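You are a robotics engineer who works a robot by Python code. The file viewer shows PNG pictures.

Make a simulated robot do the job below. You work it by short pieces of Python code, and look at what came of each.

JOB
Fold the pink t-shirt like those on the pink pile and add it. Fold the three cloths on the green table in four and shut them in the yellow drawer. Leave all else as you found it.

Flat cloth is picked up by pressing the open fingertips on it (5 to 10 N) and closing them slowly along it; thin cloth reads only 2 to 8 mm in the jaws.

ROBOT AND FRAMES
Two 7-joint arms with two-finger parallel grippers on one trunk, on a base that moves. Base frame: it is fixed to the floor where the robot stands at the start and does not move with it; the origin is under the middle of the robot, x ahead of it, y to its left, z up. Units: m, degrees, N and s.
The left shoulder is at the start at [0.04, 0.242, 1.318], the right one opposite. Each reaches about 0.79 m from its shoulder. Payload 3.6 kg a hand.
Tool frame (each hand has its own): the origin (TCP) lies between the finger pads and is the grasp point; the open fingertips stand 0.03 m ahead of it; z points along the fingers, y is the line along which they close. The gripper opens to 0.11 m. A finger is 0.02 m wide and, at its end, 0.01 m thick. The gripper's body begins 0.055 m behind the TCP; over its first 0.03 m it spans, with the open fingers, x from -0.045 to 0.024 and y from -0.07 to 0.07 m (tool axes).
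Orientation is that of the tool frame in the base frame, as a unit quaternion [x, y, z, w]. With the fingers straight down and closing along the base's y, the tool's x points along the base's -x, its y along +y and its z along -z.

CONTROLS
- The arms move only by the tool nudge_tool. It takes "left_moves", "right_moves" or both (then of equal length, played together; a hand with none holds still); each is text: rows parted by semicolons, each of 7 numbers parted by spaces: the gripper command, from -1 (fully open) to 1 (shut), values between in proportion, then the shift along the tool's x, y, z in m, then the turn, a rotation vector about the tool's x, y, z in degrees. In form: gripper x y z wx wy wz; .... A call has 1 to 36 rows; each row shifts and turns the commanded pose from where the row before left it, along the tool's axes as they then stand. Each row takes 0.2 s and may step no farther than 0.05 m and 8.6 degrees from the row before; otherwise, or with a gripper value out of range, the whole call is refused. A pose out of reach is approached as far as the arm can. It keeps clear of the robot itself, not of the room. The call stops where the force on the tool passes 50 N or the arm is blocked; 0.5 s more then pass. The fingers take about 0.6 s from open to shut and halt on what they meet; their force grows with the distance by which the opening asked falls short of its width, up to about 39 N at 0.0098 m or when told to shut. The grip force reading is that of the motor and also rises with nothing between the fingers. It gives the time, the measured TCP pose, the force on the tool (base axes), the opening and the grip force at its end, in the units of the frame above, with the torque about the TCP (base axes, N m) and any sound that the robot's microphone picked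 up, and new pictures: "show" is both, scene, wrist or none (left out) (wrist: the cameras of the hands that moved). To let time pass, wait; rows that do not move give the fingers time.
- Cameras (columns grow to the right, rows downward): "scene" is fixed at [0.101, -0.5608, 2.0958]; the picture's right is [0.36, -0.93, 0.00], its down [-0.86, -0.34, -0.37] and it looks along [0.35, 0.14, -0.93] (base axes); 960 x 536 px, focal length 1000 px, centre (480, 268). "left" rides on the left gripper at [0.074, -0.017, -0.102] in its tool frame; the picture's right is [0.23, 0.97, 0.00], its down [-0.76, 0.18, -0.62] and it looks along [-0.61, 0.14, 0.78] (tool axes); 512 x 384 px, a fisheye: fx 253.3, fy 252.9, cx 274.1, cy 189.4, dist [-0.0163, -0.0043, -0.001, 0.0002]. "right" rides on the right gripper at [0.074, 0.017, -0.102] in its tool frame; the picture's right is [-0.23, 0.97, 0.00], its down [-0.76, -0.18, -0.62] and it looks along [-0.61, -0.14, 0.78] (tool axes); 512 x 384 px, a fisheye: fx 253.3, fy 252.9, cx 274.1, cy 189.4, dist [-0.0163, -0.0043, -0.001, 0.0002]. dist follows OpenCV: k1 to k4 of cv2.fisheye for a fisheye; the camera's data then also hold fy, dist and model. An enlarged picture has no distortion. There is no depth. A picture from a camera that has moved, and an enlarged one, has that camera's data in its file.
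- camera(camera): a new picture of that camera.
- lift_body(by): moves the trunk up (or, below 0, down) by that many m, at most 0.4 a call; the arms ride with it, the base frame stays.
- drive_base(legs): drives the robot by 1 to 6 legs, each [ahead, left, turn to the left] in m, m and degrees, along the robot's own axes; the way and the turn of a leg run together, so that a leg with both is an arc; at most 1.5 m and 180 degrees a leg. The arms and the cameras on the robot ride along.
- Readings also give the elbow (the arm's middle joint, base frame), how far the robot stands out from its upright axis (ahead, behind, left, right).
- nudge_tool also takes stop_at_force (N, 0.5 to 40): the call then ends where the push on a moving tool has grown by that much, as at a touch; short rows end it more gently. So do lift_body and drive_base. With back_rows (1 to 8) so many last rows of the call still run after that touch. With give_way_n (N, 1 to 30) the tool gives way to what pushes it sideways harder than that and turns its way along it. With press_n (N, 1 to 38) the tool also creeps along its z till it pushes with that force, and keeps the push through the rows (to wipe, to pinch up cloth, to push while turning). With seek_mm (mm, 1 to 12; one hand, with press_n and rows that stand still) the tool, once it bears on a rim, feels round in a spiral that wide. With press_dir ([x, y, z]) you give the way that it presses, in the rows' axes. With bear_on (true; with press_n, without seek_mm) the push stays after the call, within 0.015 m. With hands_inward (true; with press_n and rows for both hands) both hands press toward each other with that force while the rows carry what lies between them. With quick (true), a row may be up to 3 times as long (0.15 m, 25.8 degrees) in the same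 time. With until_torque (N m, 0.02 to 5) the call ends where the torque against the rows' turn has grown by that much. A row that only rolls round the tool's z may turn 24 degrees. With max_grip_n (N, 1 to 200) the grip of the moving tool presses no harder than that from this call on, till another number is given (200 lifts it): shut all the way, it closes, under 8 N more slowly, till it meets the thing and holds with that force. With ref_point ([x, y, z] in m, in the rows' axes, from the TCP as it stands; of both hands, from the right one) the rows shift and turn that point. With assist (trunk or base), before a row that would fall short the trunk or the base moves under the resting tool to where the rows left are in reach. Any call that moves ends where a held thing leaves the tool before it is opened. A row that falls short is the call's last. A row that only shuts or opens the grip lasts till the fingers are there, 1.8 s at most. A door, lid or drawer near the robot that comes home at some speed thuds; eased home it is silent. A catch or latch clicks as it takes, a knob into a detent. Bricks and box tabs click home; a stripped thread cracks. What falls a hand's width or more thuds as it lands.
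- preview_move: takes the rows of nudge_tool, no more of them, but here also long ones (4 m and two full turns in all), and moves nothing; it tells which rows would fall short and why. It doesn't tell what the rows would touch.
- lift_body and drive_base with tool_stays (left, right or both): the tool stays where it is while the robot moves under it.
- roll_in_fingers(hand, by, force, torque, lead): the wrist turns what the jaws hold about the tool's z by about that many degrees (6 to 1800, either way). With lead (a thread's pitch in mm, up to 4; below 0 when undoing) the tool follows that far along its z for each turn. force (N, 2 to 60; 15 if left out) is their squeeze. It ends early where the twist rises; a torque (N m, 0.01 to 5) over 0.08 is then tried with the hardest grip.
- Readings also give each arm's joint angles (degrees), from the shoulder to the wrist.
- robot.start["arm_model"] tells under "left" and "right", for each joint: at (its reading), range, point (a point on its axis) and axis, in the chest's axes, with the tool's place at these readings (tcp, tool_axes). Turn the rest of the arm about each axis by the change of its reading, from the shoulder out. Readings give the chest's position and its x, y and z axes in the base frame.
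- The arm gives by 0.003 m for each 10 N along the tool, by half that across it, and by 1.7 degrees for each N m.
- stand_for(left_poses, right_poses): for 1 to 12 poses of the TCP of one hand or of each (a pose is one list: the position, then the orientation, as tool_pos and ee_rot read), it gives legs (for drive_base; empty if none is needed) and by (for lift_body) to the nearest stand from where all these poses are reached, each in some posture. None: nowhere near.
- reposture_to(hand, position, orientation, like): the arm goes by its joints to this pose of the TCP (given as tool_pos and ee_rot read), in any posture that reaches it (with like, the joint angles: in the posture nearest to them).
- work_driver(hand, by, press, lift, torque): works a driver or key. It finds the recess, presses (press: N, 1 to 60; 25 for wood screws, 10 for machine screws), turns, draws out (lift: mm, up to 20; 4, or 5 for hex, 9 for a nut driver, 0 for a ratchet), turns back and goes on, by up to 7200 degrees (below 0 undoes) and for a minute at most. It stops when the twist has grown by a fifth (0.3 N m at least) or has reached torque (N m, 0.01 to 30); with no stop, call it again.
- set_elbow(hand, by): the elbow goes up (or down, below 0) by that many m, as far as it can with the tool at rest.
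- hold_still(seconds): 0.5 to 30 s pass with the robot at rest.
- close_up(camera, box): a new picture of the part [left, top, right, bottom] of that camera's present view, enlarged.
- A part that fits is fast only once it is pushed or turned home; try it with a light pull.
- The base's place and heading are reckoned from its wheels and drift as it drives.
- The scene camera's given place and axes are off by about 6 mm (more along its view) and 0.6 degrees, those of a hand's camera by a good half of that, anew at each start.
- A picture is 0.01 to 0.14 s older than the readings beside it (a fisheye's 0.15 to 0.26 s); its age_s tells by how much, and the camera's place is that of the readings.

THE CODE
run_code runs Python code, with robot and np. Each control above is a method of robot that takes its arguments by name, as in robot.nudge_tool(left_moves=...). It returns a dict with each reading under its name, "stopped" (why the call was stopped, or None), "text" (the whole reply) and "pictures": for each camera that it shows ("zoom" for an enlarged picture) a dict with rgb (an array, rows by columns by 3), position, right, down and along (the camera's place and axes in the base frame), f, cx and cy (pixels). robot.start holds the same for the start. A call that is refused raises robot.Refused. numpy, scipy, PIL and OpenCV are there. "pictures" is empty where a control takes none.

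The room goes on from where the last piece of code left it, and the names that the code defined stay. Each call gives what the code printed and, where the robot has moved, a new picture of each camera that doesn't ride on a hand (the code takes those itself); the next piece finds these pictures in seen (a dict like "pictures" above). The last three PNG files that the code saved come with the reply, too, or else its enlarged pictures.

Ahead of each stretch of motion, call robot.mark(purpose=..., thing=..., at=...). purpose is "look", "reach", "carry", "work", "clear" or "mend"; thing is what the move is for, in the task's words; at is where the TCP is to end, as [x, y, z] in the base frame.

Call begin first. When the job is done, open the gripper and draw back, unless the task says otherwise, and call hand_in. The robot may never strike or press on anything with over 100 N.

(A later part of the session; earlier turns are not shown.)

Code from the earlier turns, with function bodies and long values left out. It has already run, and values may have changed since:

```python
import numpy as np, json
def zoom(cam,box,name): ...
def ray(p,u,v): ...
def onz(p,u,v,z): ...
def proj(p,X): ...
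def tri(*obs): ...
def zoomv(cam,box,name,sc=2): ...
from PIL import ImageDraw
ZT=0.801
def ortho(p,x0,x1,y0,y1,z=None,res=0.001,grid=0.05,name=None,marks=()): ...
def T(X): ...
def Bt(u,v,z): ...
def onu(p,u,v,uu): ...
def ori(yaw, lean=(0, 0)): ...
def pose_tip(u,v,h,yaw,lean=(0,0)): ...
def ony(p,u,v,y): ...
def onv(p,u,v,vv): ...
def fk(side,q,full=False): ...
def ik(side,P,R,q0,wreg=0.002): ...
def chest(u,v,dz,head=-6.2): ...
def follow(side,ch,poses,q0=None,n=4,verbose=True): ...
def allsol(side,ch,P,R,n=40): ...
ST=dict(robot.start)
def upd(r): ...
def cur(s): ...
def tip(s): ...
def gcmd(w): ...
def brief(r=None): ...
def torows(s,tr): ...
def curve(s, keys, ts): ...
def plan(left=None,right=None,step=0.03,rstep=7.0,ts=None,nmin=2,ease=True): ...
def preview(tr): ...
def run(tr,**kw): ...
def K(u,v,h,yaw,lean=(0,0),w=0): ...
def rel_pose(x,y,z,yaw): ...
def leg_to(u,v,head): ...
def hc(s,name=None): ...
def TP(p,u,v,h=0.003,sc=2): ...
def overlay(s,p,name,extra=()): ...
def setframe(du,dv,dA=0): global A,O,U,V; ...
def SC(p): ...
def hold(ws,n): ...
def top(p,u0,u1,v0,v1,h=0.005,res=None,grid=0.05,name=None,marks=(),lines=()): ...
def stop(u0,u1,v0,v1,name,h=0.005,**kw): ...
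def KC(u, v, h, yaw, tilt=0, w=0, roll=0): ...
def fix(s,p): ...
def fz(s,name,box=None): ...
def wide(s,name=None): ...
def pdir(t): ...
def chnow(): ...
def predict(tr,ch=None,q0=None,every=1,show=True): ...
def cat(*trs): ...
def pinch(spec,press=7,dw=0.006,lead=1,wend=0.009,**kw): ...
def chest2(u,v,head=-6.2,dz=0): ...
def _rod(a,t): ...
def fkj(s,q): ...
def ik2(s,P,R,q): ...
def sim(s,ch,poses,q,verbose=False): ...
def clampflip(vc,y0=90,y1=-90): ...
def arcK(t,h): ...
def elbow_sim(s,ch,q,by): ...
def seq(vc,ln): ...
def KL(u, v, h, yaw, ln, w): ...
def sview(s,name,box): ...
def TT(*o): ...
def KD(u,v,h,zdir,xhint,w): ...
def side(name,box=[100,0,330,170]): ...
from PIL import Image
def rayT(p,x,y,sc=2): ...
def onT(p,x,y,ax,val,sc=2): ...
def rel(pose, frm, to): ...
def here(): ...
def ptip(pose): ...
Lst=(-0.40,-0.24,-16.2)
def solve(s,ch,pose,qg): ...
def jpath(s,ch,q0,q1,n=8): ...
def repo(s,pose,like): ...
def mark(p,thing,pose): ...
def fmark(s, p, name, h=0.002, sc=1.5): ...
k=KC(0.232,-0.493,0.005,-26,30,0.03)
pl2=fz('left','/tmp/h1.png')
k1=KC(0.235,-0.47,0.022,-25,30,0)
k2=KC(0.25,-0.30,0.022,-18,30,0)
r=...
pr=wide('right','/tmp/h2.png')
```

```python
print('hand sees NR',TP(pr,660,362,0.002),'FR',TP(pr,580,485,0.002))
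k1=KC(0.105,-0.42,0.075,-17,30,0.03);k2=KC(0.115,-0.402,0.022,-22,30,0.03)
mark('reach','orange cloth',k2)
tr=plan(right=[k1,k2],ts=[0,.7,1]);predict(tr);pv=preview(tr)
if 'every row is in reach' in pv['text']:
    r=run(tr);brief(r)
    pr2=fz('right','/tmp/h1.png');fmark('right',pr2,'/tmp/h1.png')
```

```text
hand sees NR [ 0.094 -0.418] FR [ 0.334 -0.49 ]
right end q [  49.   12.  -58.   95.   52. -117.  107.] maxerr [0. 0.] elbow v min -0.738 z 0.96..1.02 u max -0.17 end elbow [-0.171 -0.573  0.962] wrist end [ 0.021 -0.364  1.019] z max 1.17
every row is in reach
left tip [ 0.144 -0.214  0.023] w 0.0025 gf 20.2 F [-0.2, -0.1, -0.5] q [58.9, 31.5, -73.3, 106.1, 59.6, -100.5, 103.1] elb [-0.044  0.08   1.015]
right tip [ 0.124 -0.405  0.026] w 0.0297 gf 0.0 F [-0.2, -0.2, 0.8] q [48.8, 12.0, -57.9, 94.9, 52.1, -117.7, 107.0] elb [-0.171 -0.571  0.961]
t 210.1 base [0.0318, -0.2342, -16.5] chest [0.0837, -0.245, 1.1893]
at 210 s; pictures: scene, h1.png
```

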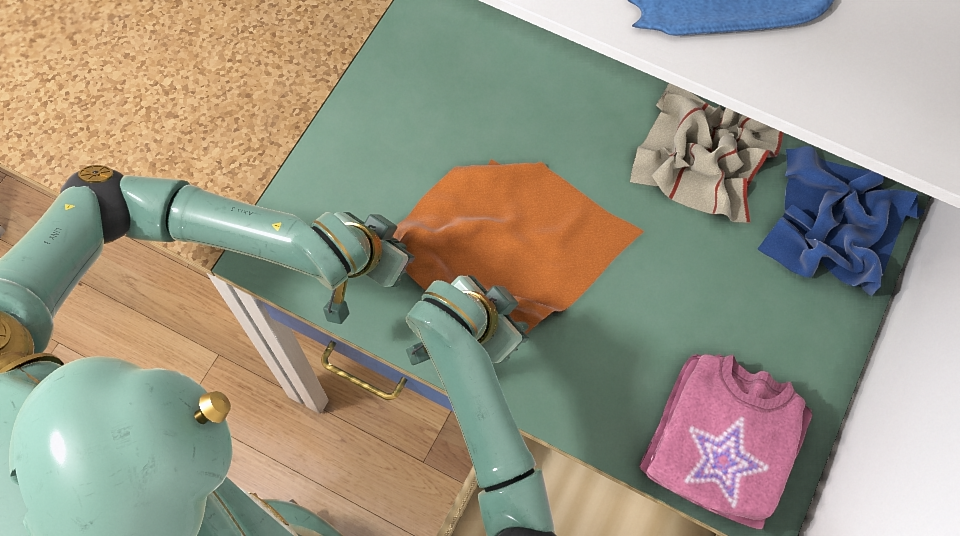

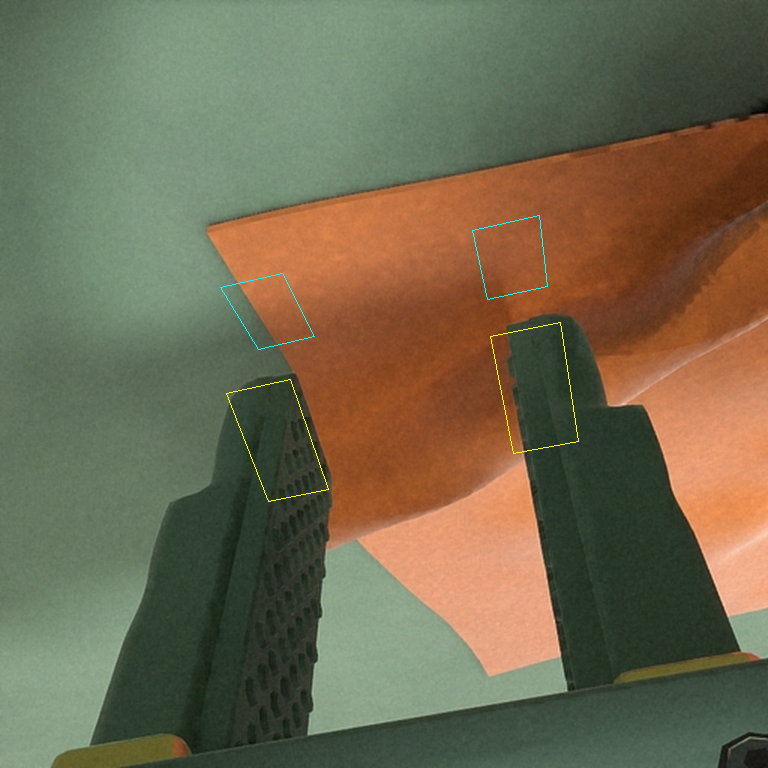

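```python
cn=TP(pr2,207,228,0.002,1.5);e2=TP(pr2,600,149,0.002,1.5);print(cn,e2,'FR',TP(pr2,489,676,0.002,1.5))
d=(e2-cn)/np.linalg.norm(e2-cn);nrm=np.array([d[1],-d[0]]);yw=-np.degrees(np.arctan2(d[0],d[1]));print(yw)
cpt=cn+0.026*d+0.008*nrm;print(cpt)
k=KC(cpt[0],cpt[1],0.005,-22,30,0.03);mark('reach','orange cloth',k)
r=run(plan(right=[KC(cpt[0],cpt[1],0.012,-22,30,0.03),k],nmin=2,ease=False))
r=run(hold({'right':0.03},3),press_n=7,press_dir=pdir(30));print(tip('right'),ST['right_ft_force'])
r=pinch({'right':0},press=7,press_dir=pdir(30));brief(r)
pr2=fz('right','/tmp/h1.png')
```

```text
[ 0.095 -0.418] [ 0.119 -0.367] FR [ 0.343 -0.508]
-25.20112364547507
[ 0.11330927 -0.39788109]
[ 0.121 -0.401  0.007] [1.3, -0.2, 5.6]
left tip [ 0.144 -0.215  0.023] w 0.0025 gf 19.2 F [-0.2, -0.2, -0.4] q [58.9, 31.5, -73.3, 106.1, 59.6, -100.5, 103.1] elb [-0.044  0.08   1.015]
right tip [ 0.121 -0.401  0.007] w 0.002 gf 20.6 F [0.1, 0.1, 6.4] q [47.4, 12.0, -59.3, 93.4, 48.4, -113.2, 105.7] elb [-0.178 -0.57   0.955]
t 223.9 base [0.0318, -0.2342, -16.5] chest [0.0836, -0.2448, 1.1893]
at 224 s; pictures: scene, h1.png
```

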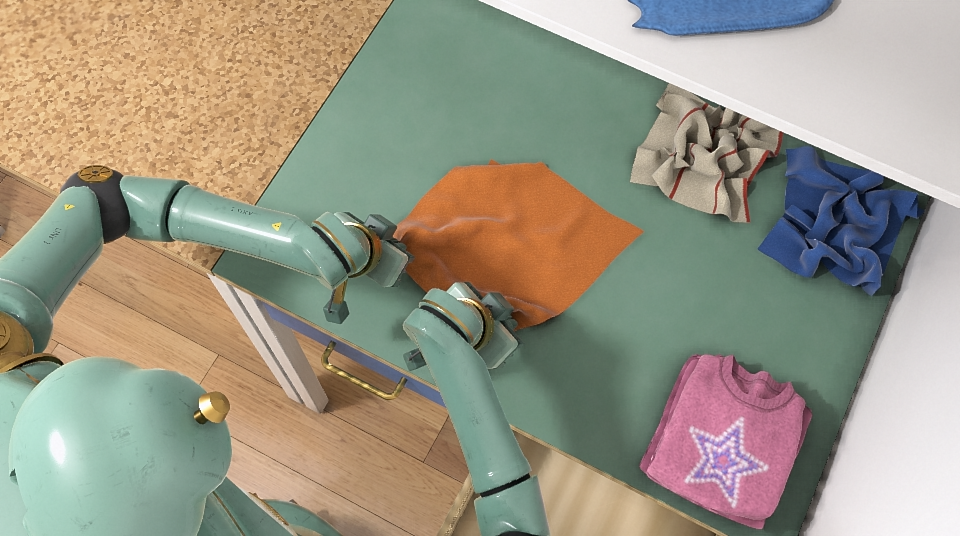

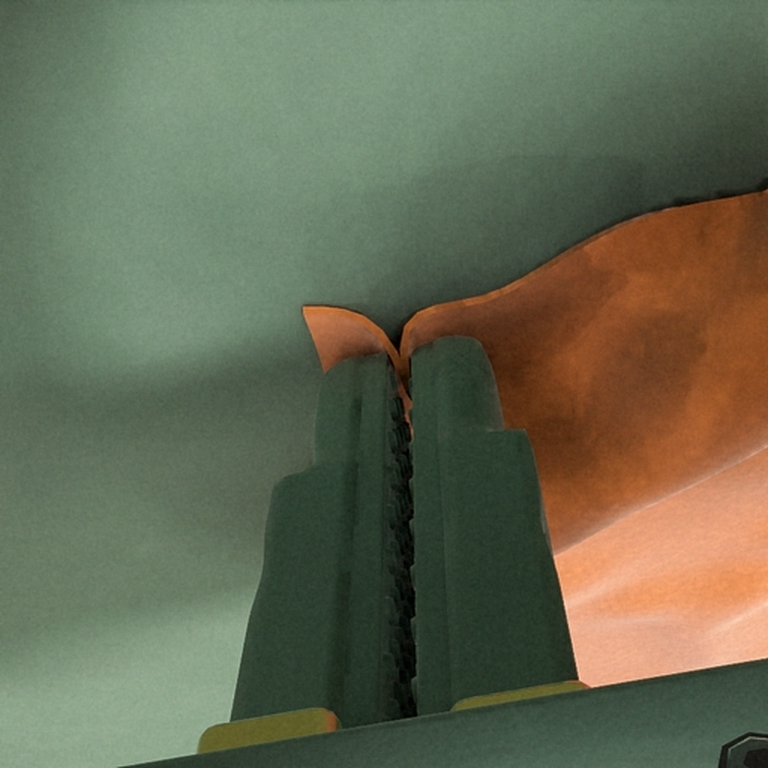

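```python
def two(u,h,tilt,vc=-0.27,sp=0.195,w=0,yaw=0):
    a=np.radians(yaw);dv=np.array([-np.sin(a),np.cos(a)])*sp/2
    return KC(u+dv[0],vc+dv[1],h,yaw,tilt,w),KC(u-dv[0],vc-dv[1],h,yaw,tilt,w)
def plan2(keys,**kw): return plan(left=[k[0] for k in keys],right=[k[1] for k in keys],**kw)
for (uh,tl) in[(-0.04,30),(-0.04,45),(0.0,35),(0.04,35)]:
    keys=[two(0.11,0.05,30,-0.295,0.19),two(0.04,0.19,30,-0.275),two(uh,0.295,tl)]
    tr=plan2(keys);print(uh,tl,len(tr['left']));predict(tr);preview(tr)
```

```text
-0.04 30 14
left end q [ 135.   33.  -95.  142.  132. -110.  152.] maxerr [0.007 2.012] elbow v min 0.079 z 1.01..1.35 u max 0.01 end elbow [-0.041  0.088  1.35 ] wrist end [-0.132 -0.182  1.297] z max 1.30
right end q [ 103.   24.  -69.  135.  131. -138.  148.] maxerr [0. 0.] elbow v min -0.645 z 0.96..1.22 u max -0.10 end elbow [-0.102 -0.645  1.219] wrist end [-0.141 -0.368  1.292] z max 1.29
left hand would fall short: row 14 (row 14: joint 4 at its end (1 is at the shoulder); short by 0.015 m and 0.0 degrees; the last pose is in reach with the trunk moved by -0.05 m; with assist the robot looks for a place from which the rows are in reach)
-0.04 45 14
left end q [ 168.   12. -120.  142.  121.  -75.  147.] maxerr [0.028 7.718] elbow v min 0.000 z 1.01..1.47 u max 0.01 end elbow [-0.16   0.     1.473] wrist end [-0.162 -0.215  1.279] z max 1.28
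right end q [  97.   19.  -69.  142.  134. -161.  170.] maxerr [0.009 2.405] elbow v min -0.644 z 0.96..1.19 u max -0.09 end elbow [-0.089 -0.624  1.192] wrist end [-0.176 -0.358  1.266] z max 1.27
left hand would fall short: row 11, 12, 13, 14 (row 11: joint 4 at its end (1 is at the shoulder); short by 0.011 m and 1.0 degrees; the last pose is in reach with the trunk moved by -0.2 m; with assist the robot looks for a place from which the rows are in reach)
right hand would fall short: row 14 (row 14: joint 4 at its end (1 is at the shoulder); short by 0.007 m and 1.0 degrees; the last pose is in reach with the trunk moved by -0.05 m; with assist the robot looks for a place from which the rows are in reach)
0.0 35 14
left end q [ 119.   36.  -84.  142.  129. -129.  160.] maxerr [0.002 0.419] elbow v min 0.079 z 1.01..1.28 u max 0.00 end elbow [-0.011  0.095  1.283] wrist end [-0.116 -0.174  1.283] z max 1.28
right end q [  97.   23.  -68.  132.  122. -141.  143.] maxerr [0. 0.] elbow v min -0.642 z 0.96..1.19 u max -0.10 end elbow [-0.098 -0.642  1.191] wrist end [-0.118 -0.368  1.282] z max 1.28
every row is in reach
0.04 35 13
left end q [ 106.   38.  -76.  137.  128. -140.  157.] maxerr [0. 0.] elbow v min 0.079 z 1.01..1.23 u max 0.00 end elbow [-0.     0.102  1.231] wrist end [-0.078 -0.173  1.282] z max 1.28
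right end q [  92.   21.  -64.  124.  117. -143.  135.] maxerr [0. 0.] elbow v min -0.632 z 0.96..1.17 u max -0.09 end elbow [-0.094 -0.632  1.165] wrist end [-0.078 -0.368  1.282] z max 1.28
every row is in reach
at 224 s; pictures: scene
```

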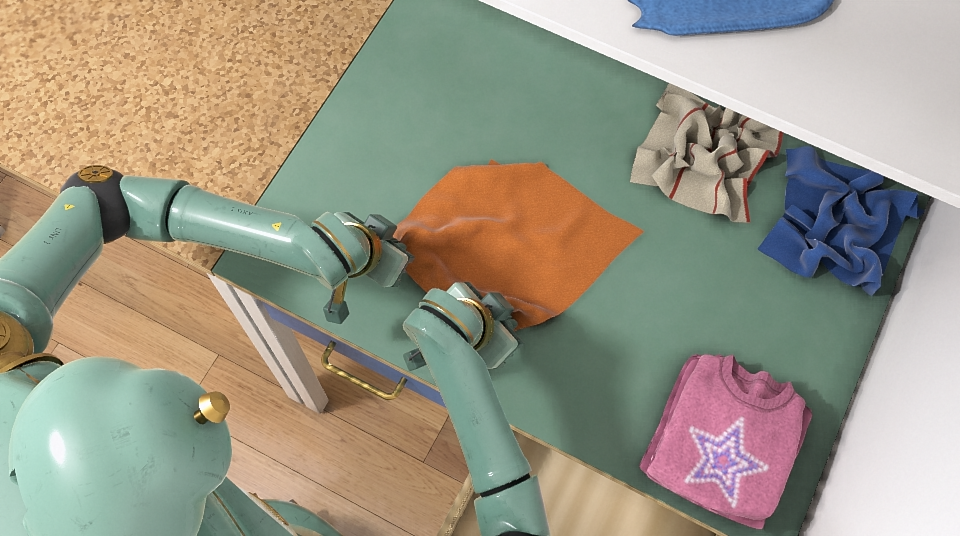

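```python
keys=[two(0.11,0.05,30,-0.295,0.19),two(0.06,0.18,30,-0.28),two(0.02,0.295,27)]
mark('work','orange cloth',keys[-1][1])
r=run(plan2(keys));brief(r)
pl=wide('left','/tmp/h1.png');pr=wide('right','/tmp/h2.png')
z=robot.close_up(camera='scene',box=[280,200,600,380])['pictures']['zoom'];Image.fromarray(z['rgb']).save('/tmp/z1.png')
```

```text
left tip [ 0.029 -0.173  0.3  ] w 0.0025 gf 19.6 F [-0.3, -0.2, -0.7] q [112.4, 38.5, -79.1, 134.2, 132.7, -130.5, 151.1] elb [-0.008  0.106  1.256]
right tip [ 0.03  -0.367  0.297] w 0.002 gf 20.7 F [0.4, 0.1, 0.1] q [96.9, 21.6, -66.8, 121.1, 125.8, -139.0, 134.7] elb [-0.095 -0.635  1.191]
t 226.9 base [0.0318, -0.2342, -16.5] chest [0.0838, -0.2449, 1.1896]
at 228 s; pictures: scene, h1.png, h2.png, z1.png
```

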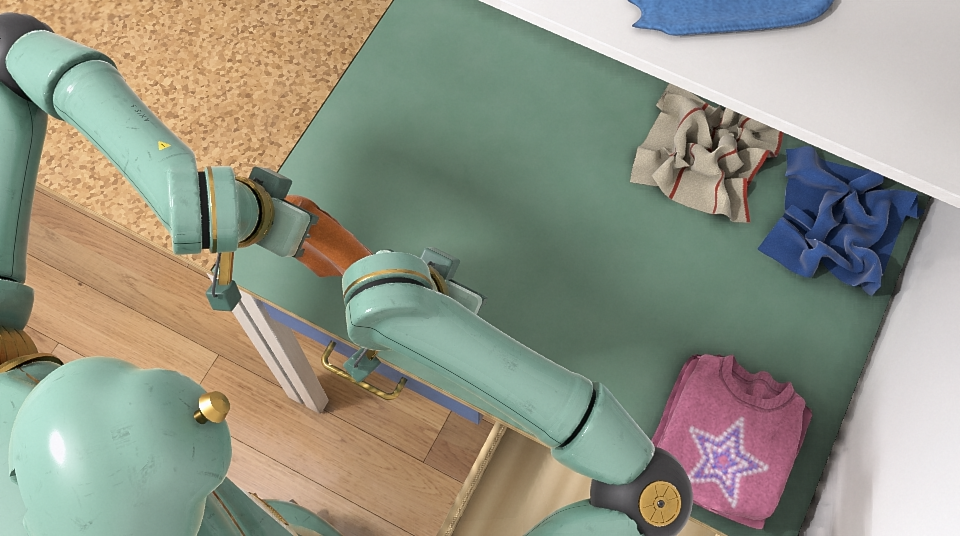

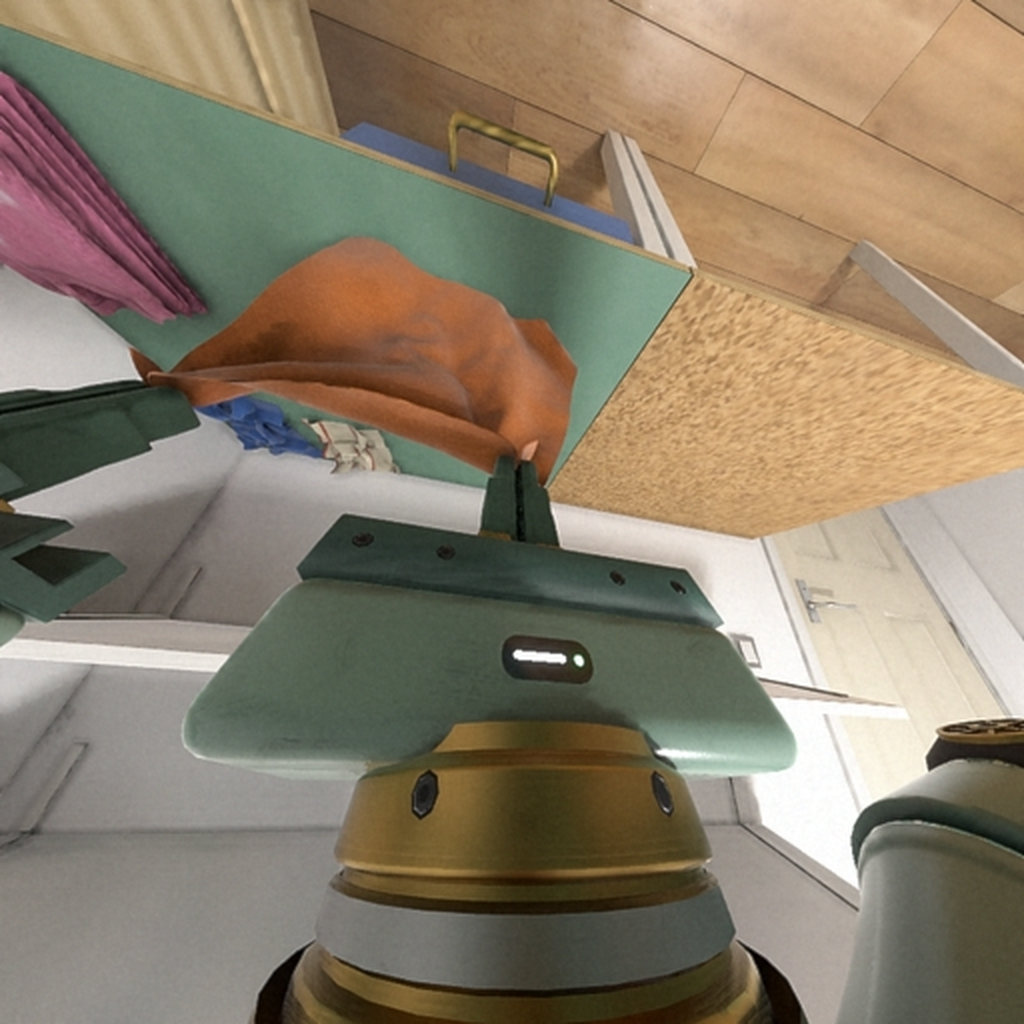

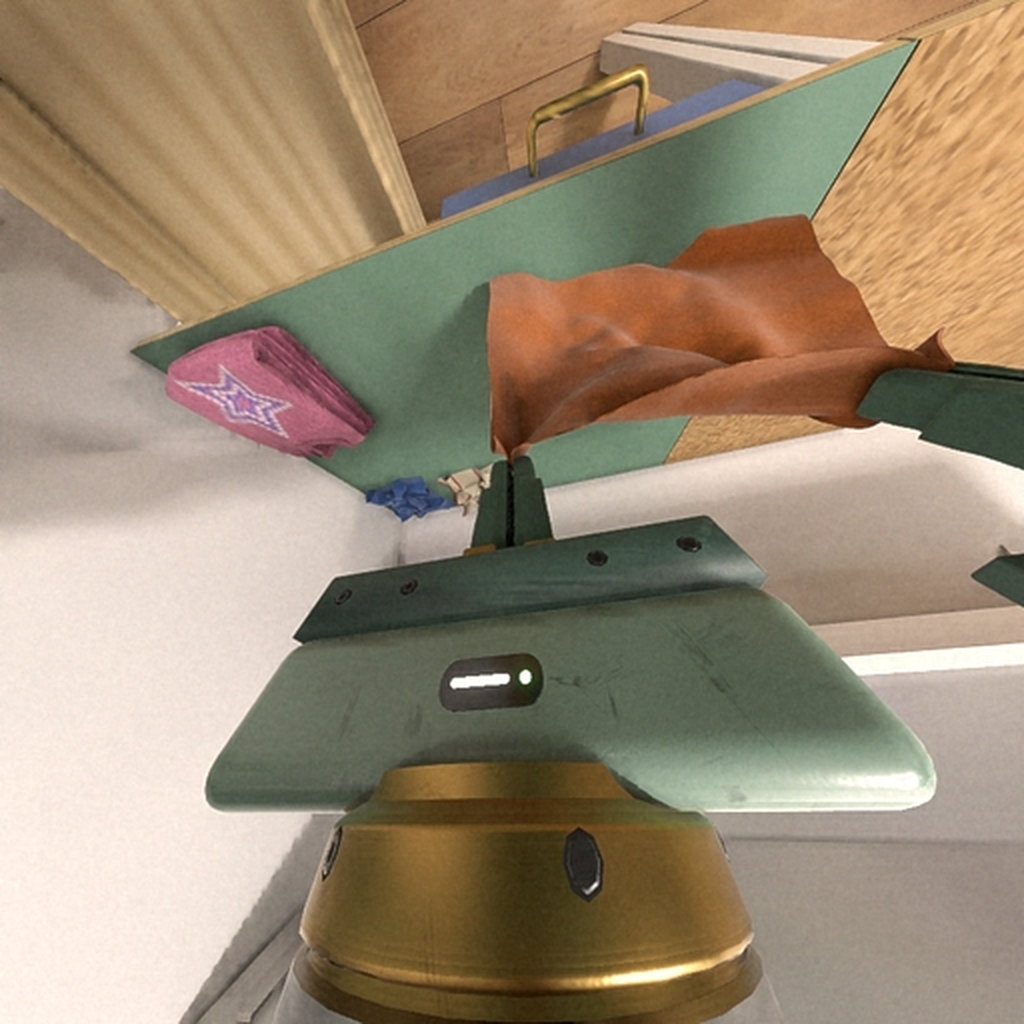

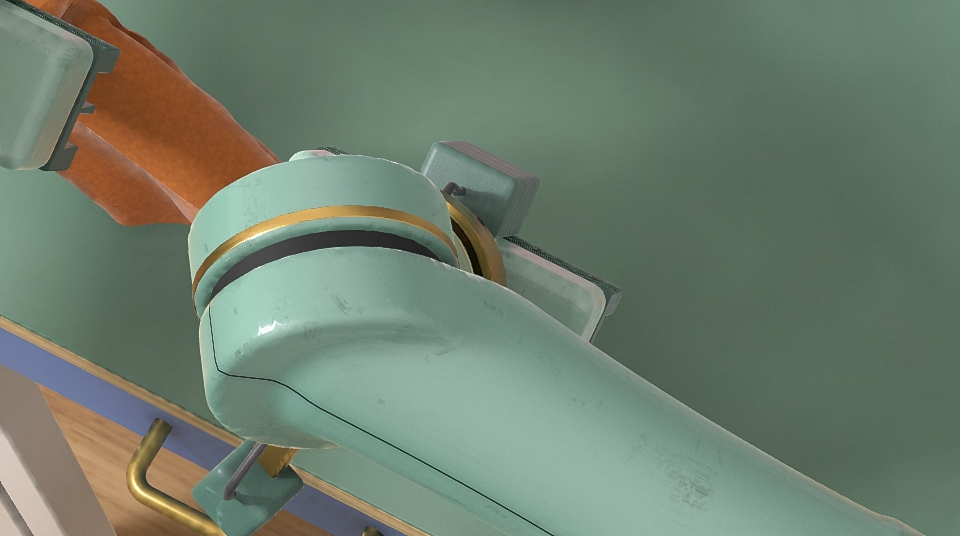

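```python
def boxof(p,pts,s,m=8):
    # box in the camera's own picture that covers the given pixels of a wide() picture
    raw=robot.camera(camera=s)['pictures'][s]
    uv=np.array([proj(raw,raw['position']+ray(p,x/2,y/2)[1]) for x,y in pts])
    return [int(max(0,uv[:,0].min()-m)),int(max(0,uv[:,1].min()-m)),int(min(512,uv[:,0].max()+m)),int(min(384,uv[:,1].max()+m))]
def fzz(s,name,box,sz=1024):
    p=robot.close_up(camera=s,box=box)['pictures']['zoom'];Image.fromarray(p['rgb']).resize((sz,sz),Image.LANCZOS).save(name);return fix(s,p)
a=fzz('left','/tmp/h1.png',boxof(pl,[(130,350),(350,235),(580,370),(540,490)],'left'))
b=fzz('right','/tmp/h2.png',boxof(pr,[(485,280),(808,210),(955,340),(500,460),(860,430)],'right'))
```

```text
at 229 s; pictures: h1.png, h2.png
```

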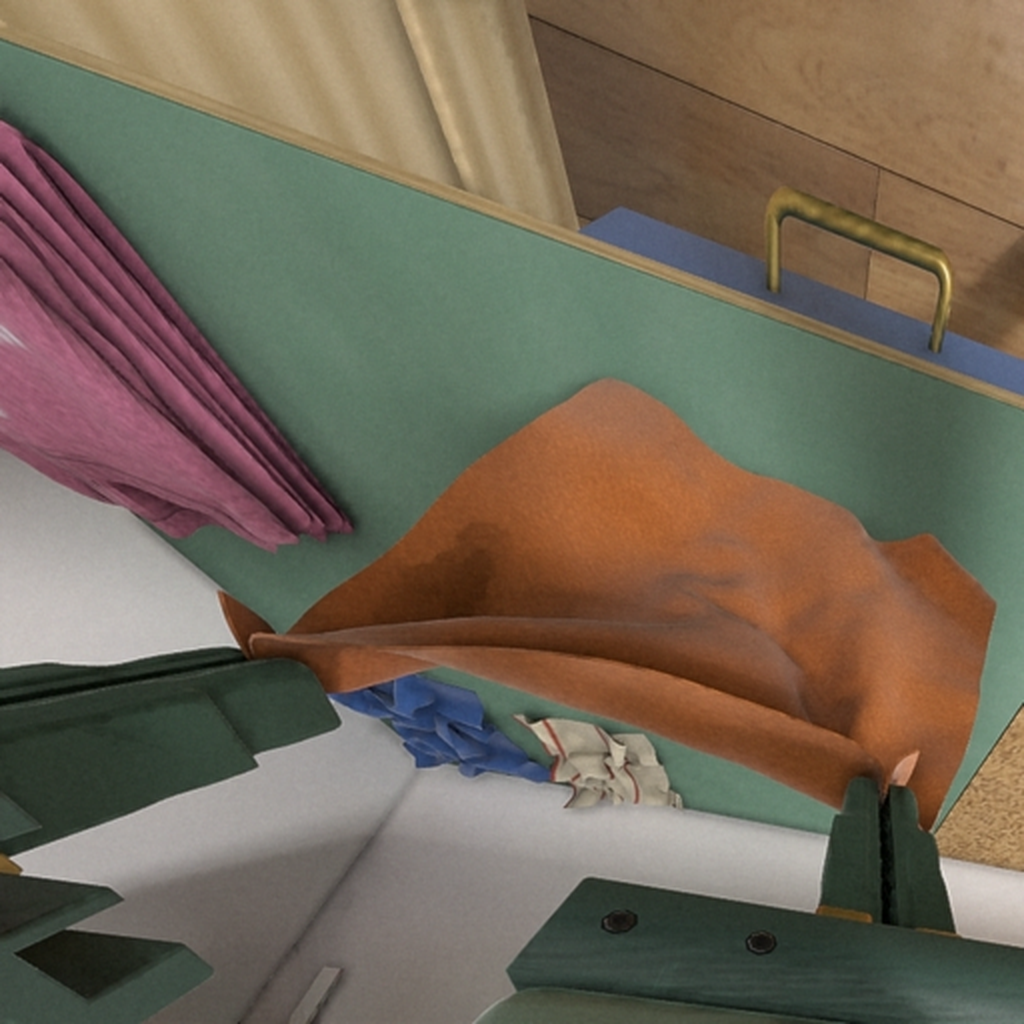

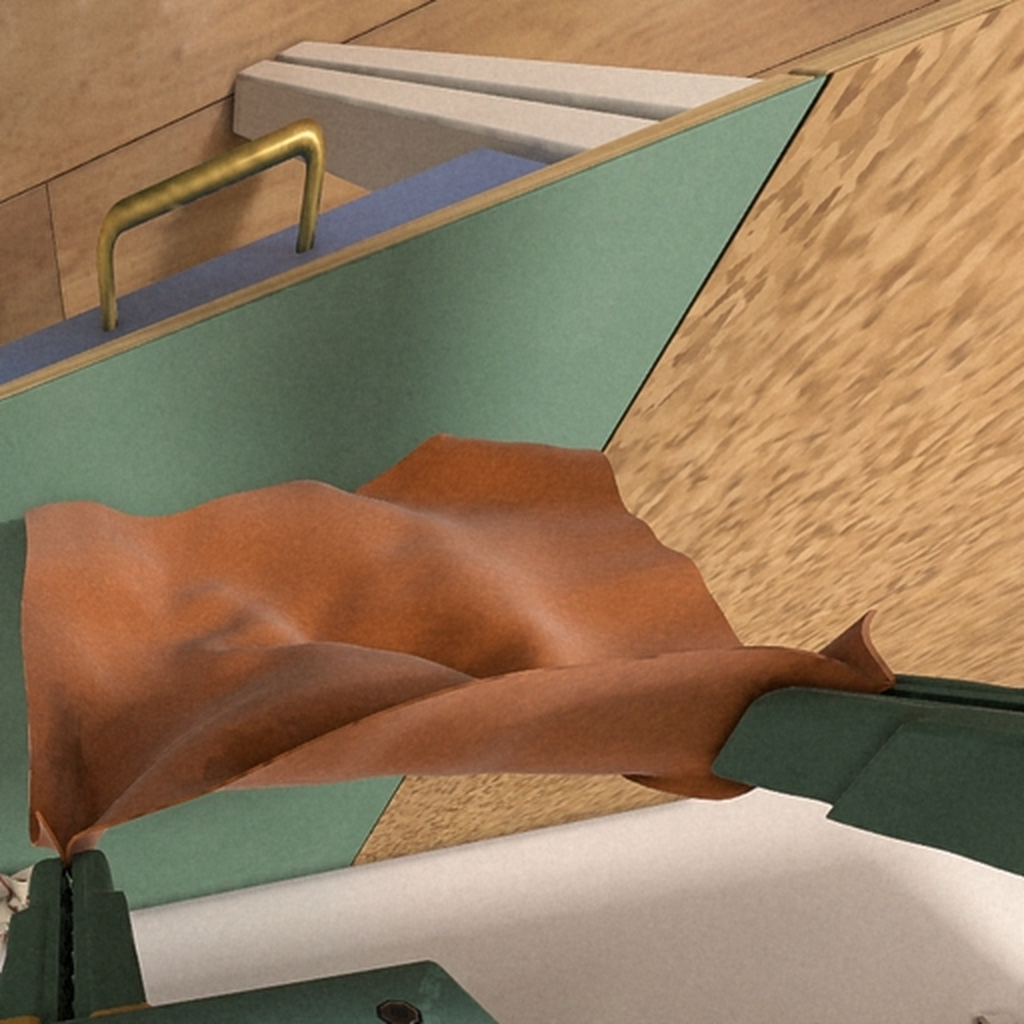

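```python
def t2(pa,xa,pb,xb,sa=2,sb=2): return TT((pa,xa[0]/sa,xa[1]/sa),(pb,xb[0]/sb,xb[1]/sb))
print('A',t2(a,(930,534),b,(440,436)));print('B',t2(a,(995,603),b,(604,452)))
print('R',t2(a,(592,383),b,(25,516)),t2(a,(575,397),b,(25,516)),t2(a,(610,380),b,(75,501)))
print('mid bottom',t2(a,(850,513),b,(315,481)))
def curvematch(pa,A_,pb,B_,sa=2,sb=2):
    B_=np.array(B_,float);t=np.linspace(0,len(B_)-1,200);Bi=np.c_[np.interp(t,range(len(B_)),B_[:,0]),np.interp(t,range(len(B_)),B_[:,1])]
    for x in A_:
        rs=[t2(pa,x,pb,y,sa,sb) for y in Bi];i=int(np.argmin([np.max(r[1]) for r in rs]));print(x,Bi[i].round(0),rs[i])
print('table corner by right cam',TP(b,828,76,0),'edge',TP(b,100,365,0),'left cam edge',TP(a,100,75,0),TP(a,1000,397,0))
```

```text
A ([np.float64(0.042), np.float64(-0.158), np.float64(0.075)], [0.004, 0.004])
B ([np.float64(0.042), np.float64(-0.115), np.float64(0.128)], [0.0037, 0.0037])
R ([np.float64(0.034), np.float64(-0.368), np.float64(0.045)], [0.0047, 0.0047]) ([np.float64(0.028), np.float64(-0.366), np.float64(0.071)], [0.0081, 0.0081]) ([np.float64(0.019), np.float64(-0.34), np.float64(0.079)], [0.0023, 0.0023])
mid bottom ([np.float64(0.05), np.float64(-0.21), np.float64(0.062)], [0.0039, 0.0039])
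table corner by right cam [-0.009 -0.002] edge [-0.004 -0.314] left cam edge [ 0.004 -0.59 ] [ 0.    -0.131]
at 229 s; pictures: none, as the robot has not moved
```

```python
keys=[two(0.025,0.262,25,sp=0.197),two(0.10,0.215,22,sp=0.197),two(0.175,0.16,22,sp=0.197),two(0.212,0.125,22,sp=0.197)]
mark('work','orange cloth',keys[-1][1])
tr=plan2(keys,ts=[0,.15,.5,.83,1],step=0.025);predict(tr);pv=preview(tr)
if 'every row is in reach' in pv['text']:
    r=run(tr);brief(r)
    pl=wide('left','/tmp/h1.png');pr=wide('right','/tmp/h2.png')
    zz=stop(-0.03,0.3,-0.45,-0.08,'/tmp/t1.png',0.003)
```

```text
left end q [  77.   32.  -69.   93.   88. -110.  100.] maxerr [0. 0.] elbow v min 0.078 z 1.09..1.25 u max -0.00 end elbow [-0.003  0.078  1.094] wrist end [ 0.139 -0.172  1.134] z max 1.29
right end q [  73.    3.  -57.   68.   74. -109.   75.] maxerr [0. 0.] elbow v min -0.636 z 1.07..1.18 u max -0.09 end elbow [-0.087 -0.538  1.069] wrist end [ 0.139 -0.369  1.134] z max 1.28
every row is in reach
left tip [ 0.221 -0.171  0.129] w 0.0025 gf 20.2 F [-0.5, -0.2, -0.4] q [74.7, 31.7, -65.7, 92.9, 87.1, -112.4, 99.5] elb [-0.005  0.075  1.086]
right tip [ 0.221 -0.368  0.129] w 0.002 gf 21.3 F [-0.2, -0.2, 0.1] q [71.3, 1.9, -53.2, 68.3, 71.8, -110.9, 74.0] elb [-0.09  -0.532  1.061]
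t 232.3 base [0.0318, -0.2342, -16.5] chest [0.0835, -0.2447, 1.1898]
at 232 s; pictures: scene, h1.png, h2.png, t1.png
```

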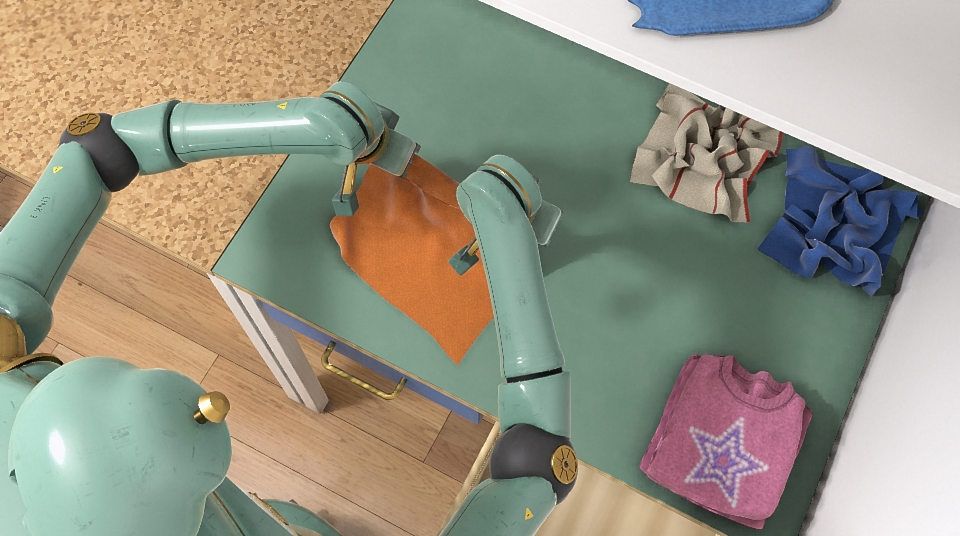

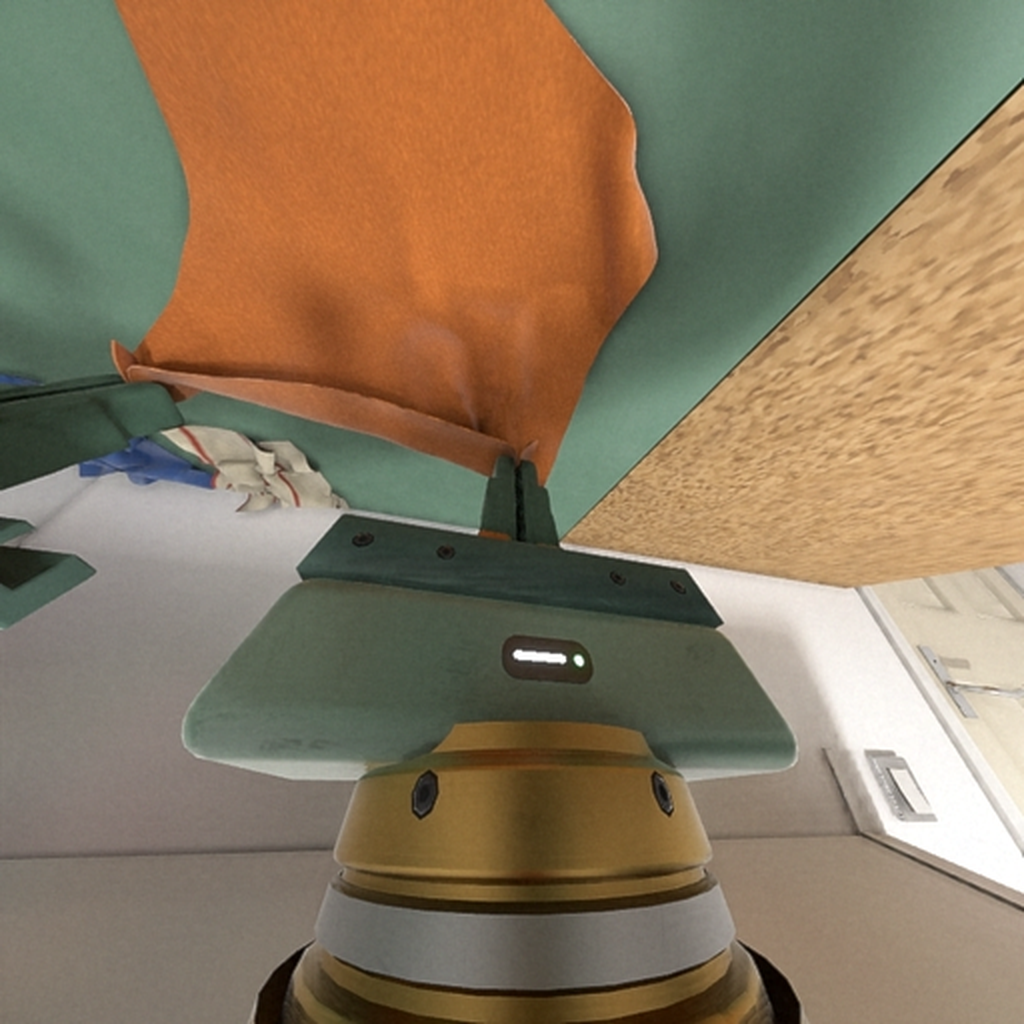

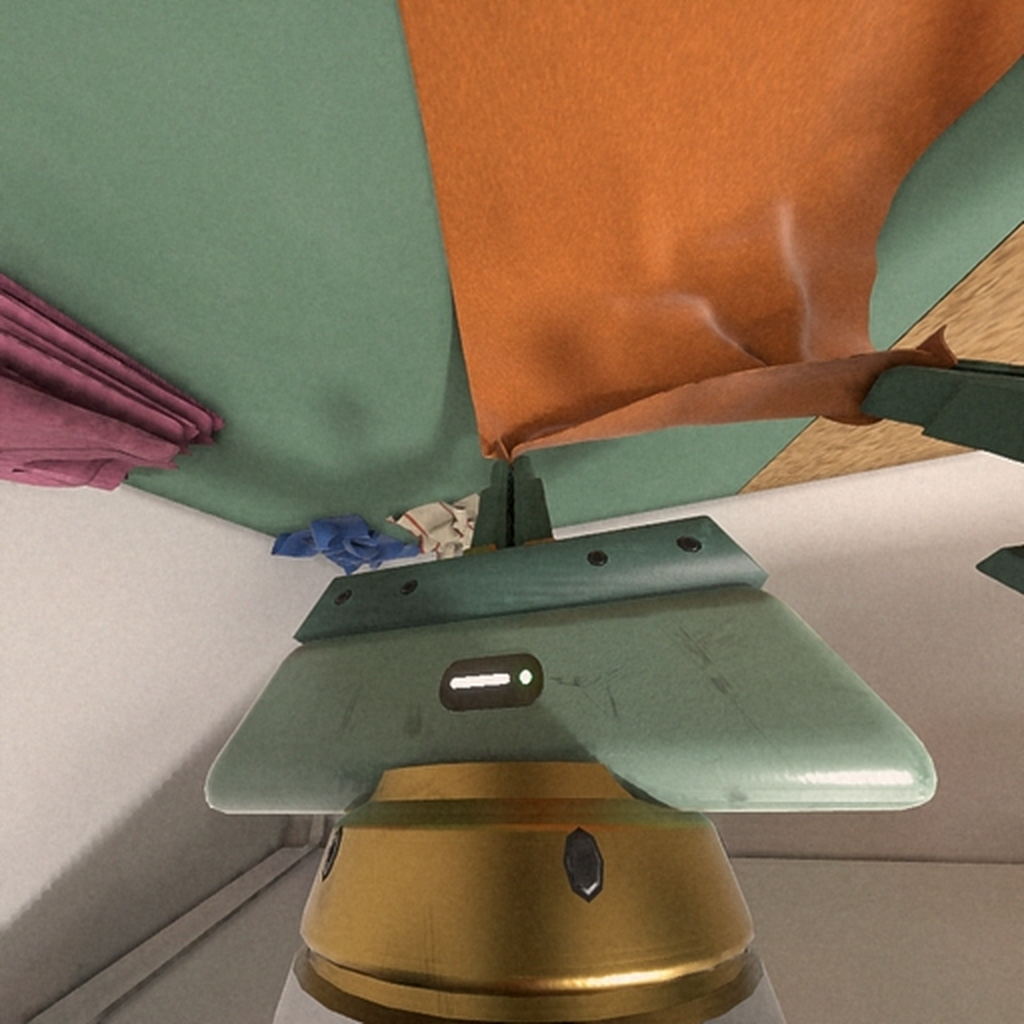

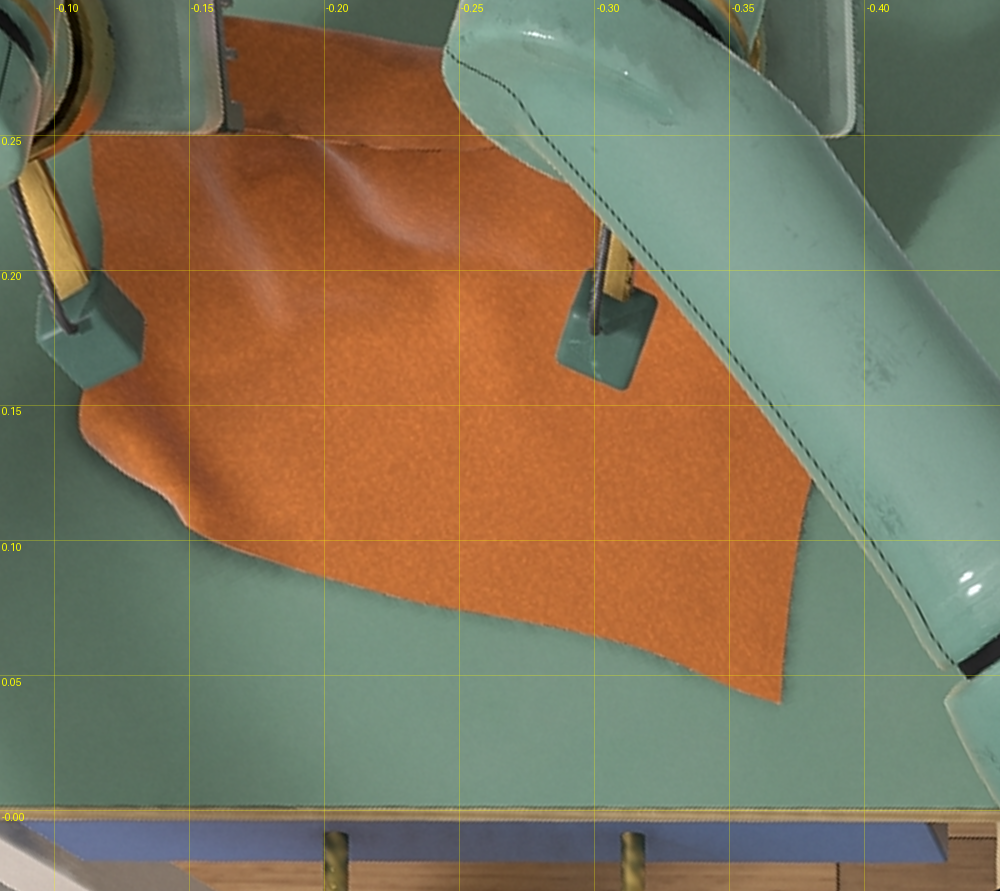

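```python
z=robot.close_up(camera='scene',box=[300,190,460,280])['pictures']['zoom'];Image.fromarray(z['rgb']).save('/tmp/z1.png')
ra=robot.camera(camera='left')['pictures']['left'];Image.fromarray(ra['rgb']).resize((1280,960),Image.LANCZOS).save('/tmp/h1.png')
rb=robot.camera(camera='right')['pictures']['right'];Image.fromarray(rb['rgb']).resize((1280,960),Image.LANCZOS).save('/tmp/h2.png')
```

```text
at 232 s; pictures: z1.png, h1.png, h2.png
```

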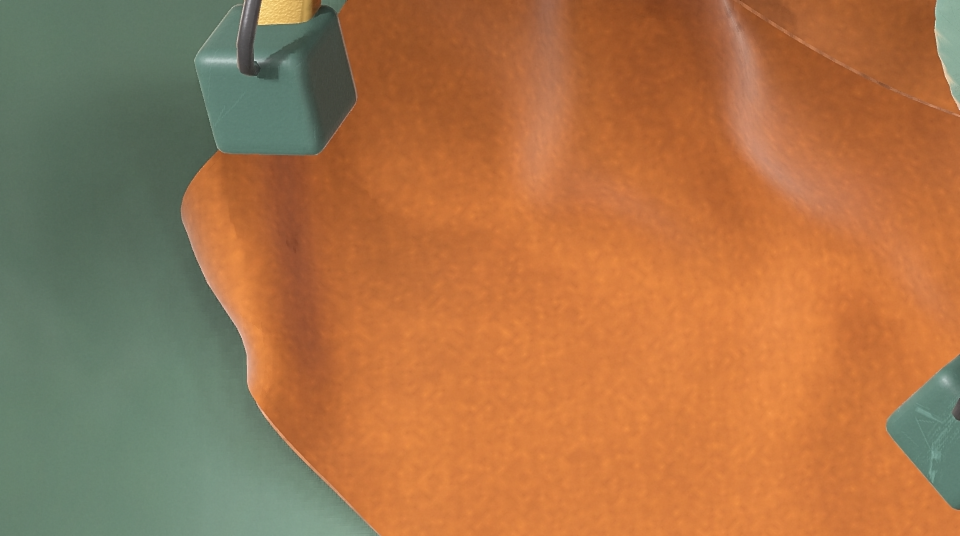

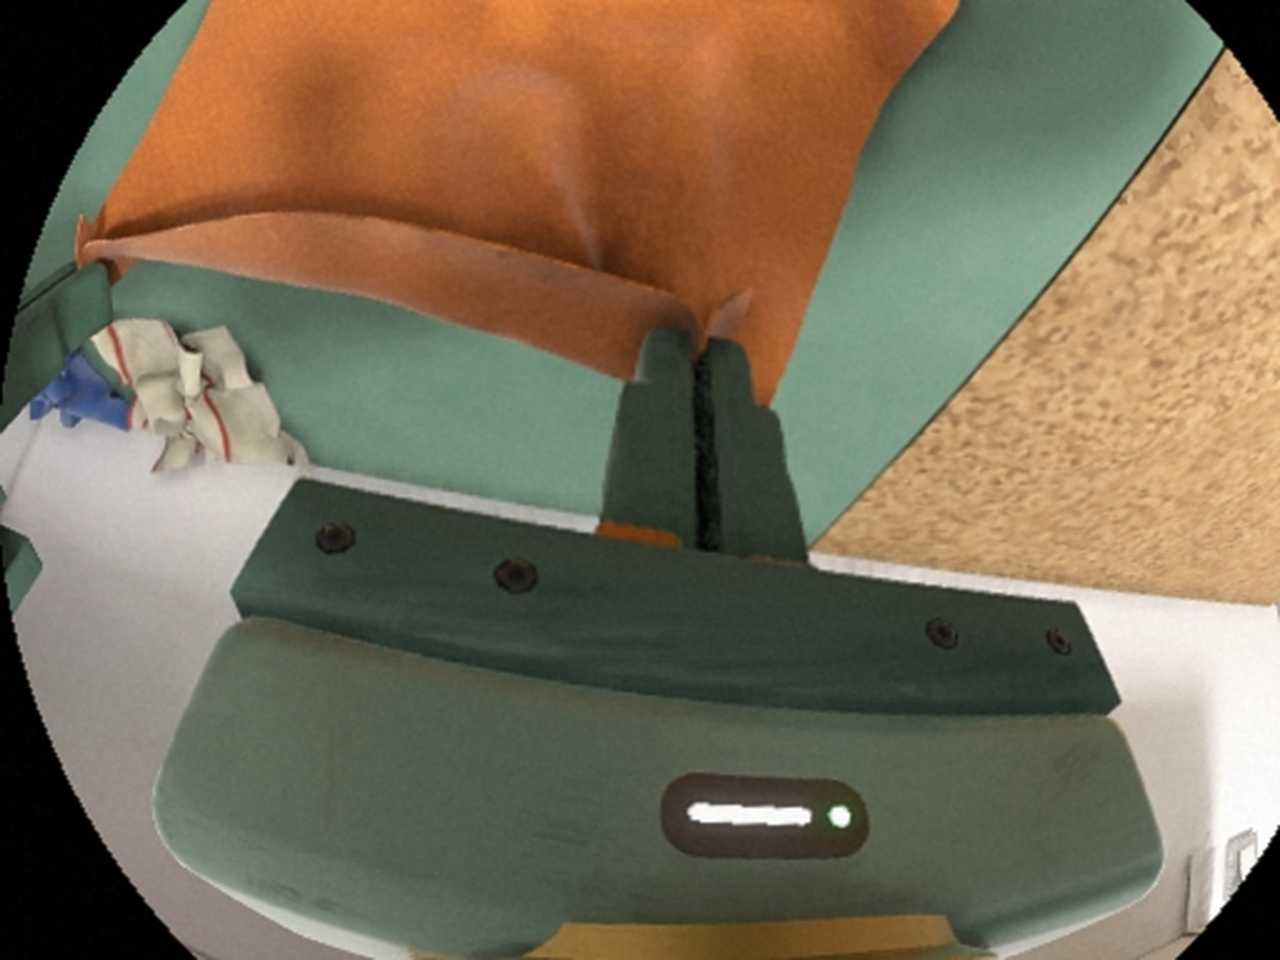

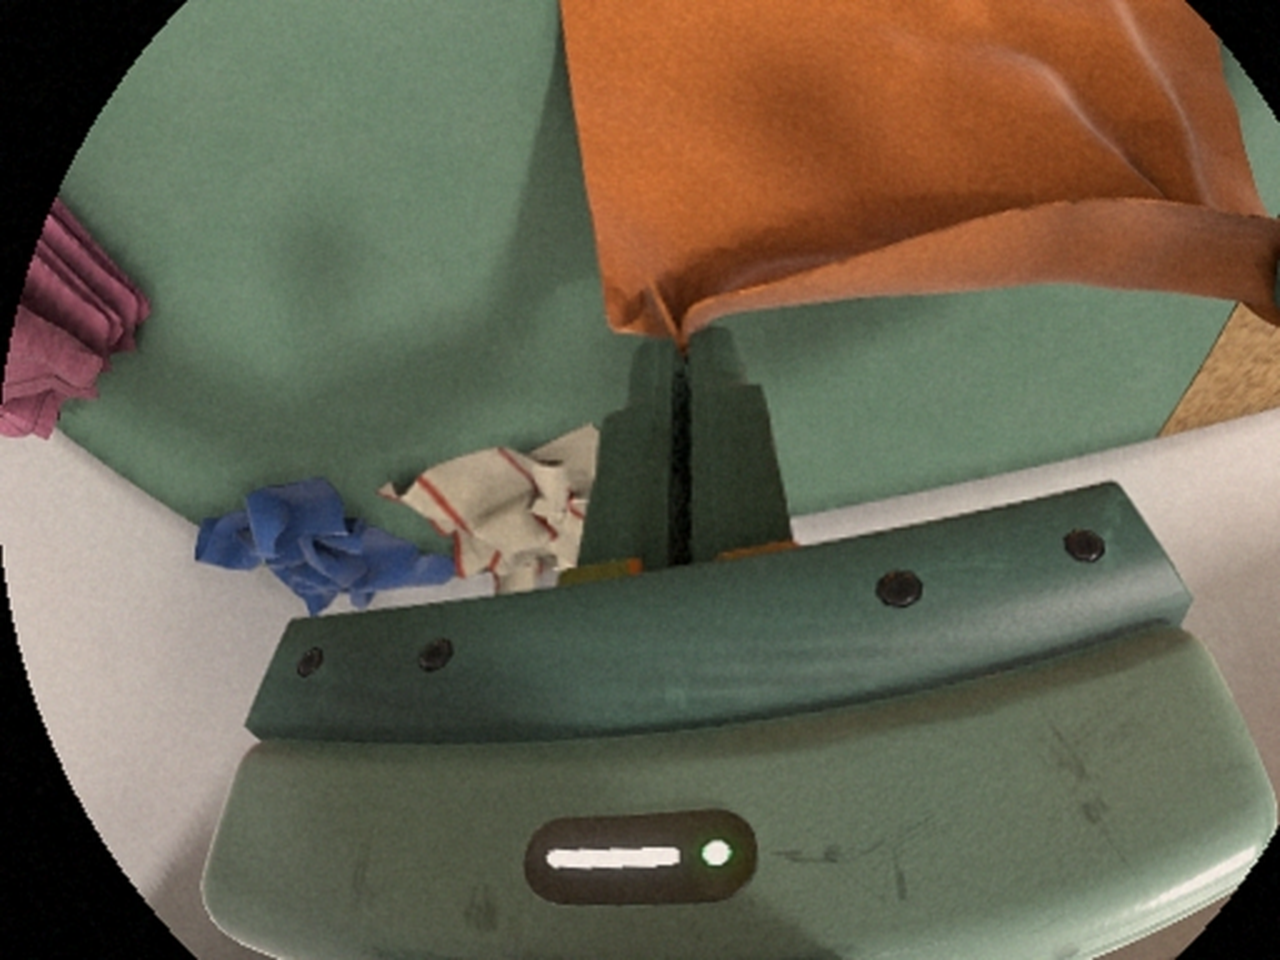

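```python
for (uh,tl,vc) in[(-0.065,10,-0.28),(-0.065,20,-0.285),(-0.055,5,-0.28)]:
    keys=[two(0.13,0.21,22,-0.27,.197),two(0.02,0.275,18,vc,.197),two(uh,0.27,tl,vc,.197),two(uh,0.15,tl,vc,.197)]
    tr=plan2(keys,ts=[0,.25,.55,.72,1]);print(uh,tl,len(tr['left']));predict(tr);preview(tr)
```

```text
-0.065 10 17
left end q [  91.   36.  -88.  141.  117. -120.  156.] maxerr [0. 0.] elbow v min 0.079 z 1.09..1.26 u max 0.01 end elbow [0.006 0.09  1.156] wrist end [-0.093 -0.182  1.169] z max 1.29
right end q [  80.   27.  -76.  131.  118. -131.  135.] maxerr [0. 0.] elbow v min -0.659 z 1.06..1.21 u max -0.09 end elbow [-0.122 -0.659  1.102] wrist end [-0.093 -0.379  1.169] z max 1.29
every row is in reach
-0.065 20 17
left end q [  91.   29.  -90.  142.  117. -132.  170.] maxerr [0.011 2.972] elbow v min 0.054 z 1.09..1.29 u max 0.02 end elbow [0.016 0.055 1.149] wrist end [-0.118 -0.202  1.162] z max 1.29
right end q [  79.   29.  -78.  139.  108. -133.  140.] maxerr [0. 0.] elbow v min -0.666 z 1.06..1.21 u max -0.09 end elbow [-0.129 -0.666  1.096] wrist end [-0.131 -0.384  1.161] z max 1.29
left hand would fall short: row 14, 15, 16 (row 14: joint 4 at its end (1 is at the shoulder); short by 0.025 m and 0.0 degrees; the last pose is in reach with the trunk moved by 0.05 m; with assist the robot looks for a place from which the rows are in reach)
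-0.055 5 16
left end q [  89.   37.  -85.  137.  121. -119.  150.] maxerr [0. 0.] elbow v min 0.080 z 1.09..1.25 u max 0.01 end elbow [0.002 0.099 1.149] wrist end [-0.068 -0.182  1.171] z max 1.29
right end q [  80.   27.  -75.  126.  123. -131.  132.] maxerr [0. 0.] elbow v min -0.656 z 1.06..1.21 u max -0.09 end elbow [-0.119 -0.655  1.103] wrist end [-0.068 -0.379  1.171] z max 1.29
every row is in reach
at 232 s; pictures: scene
```

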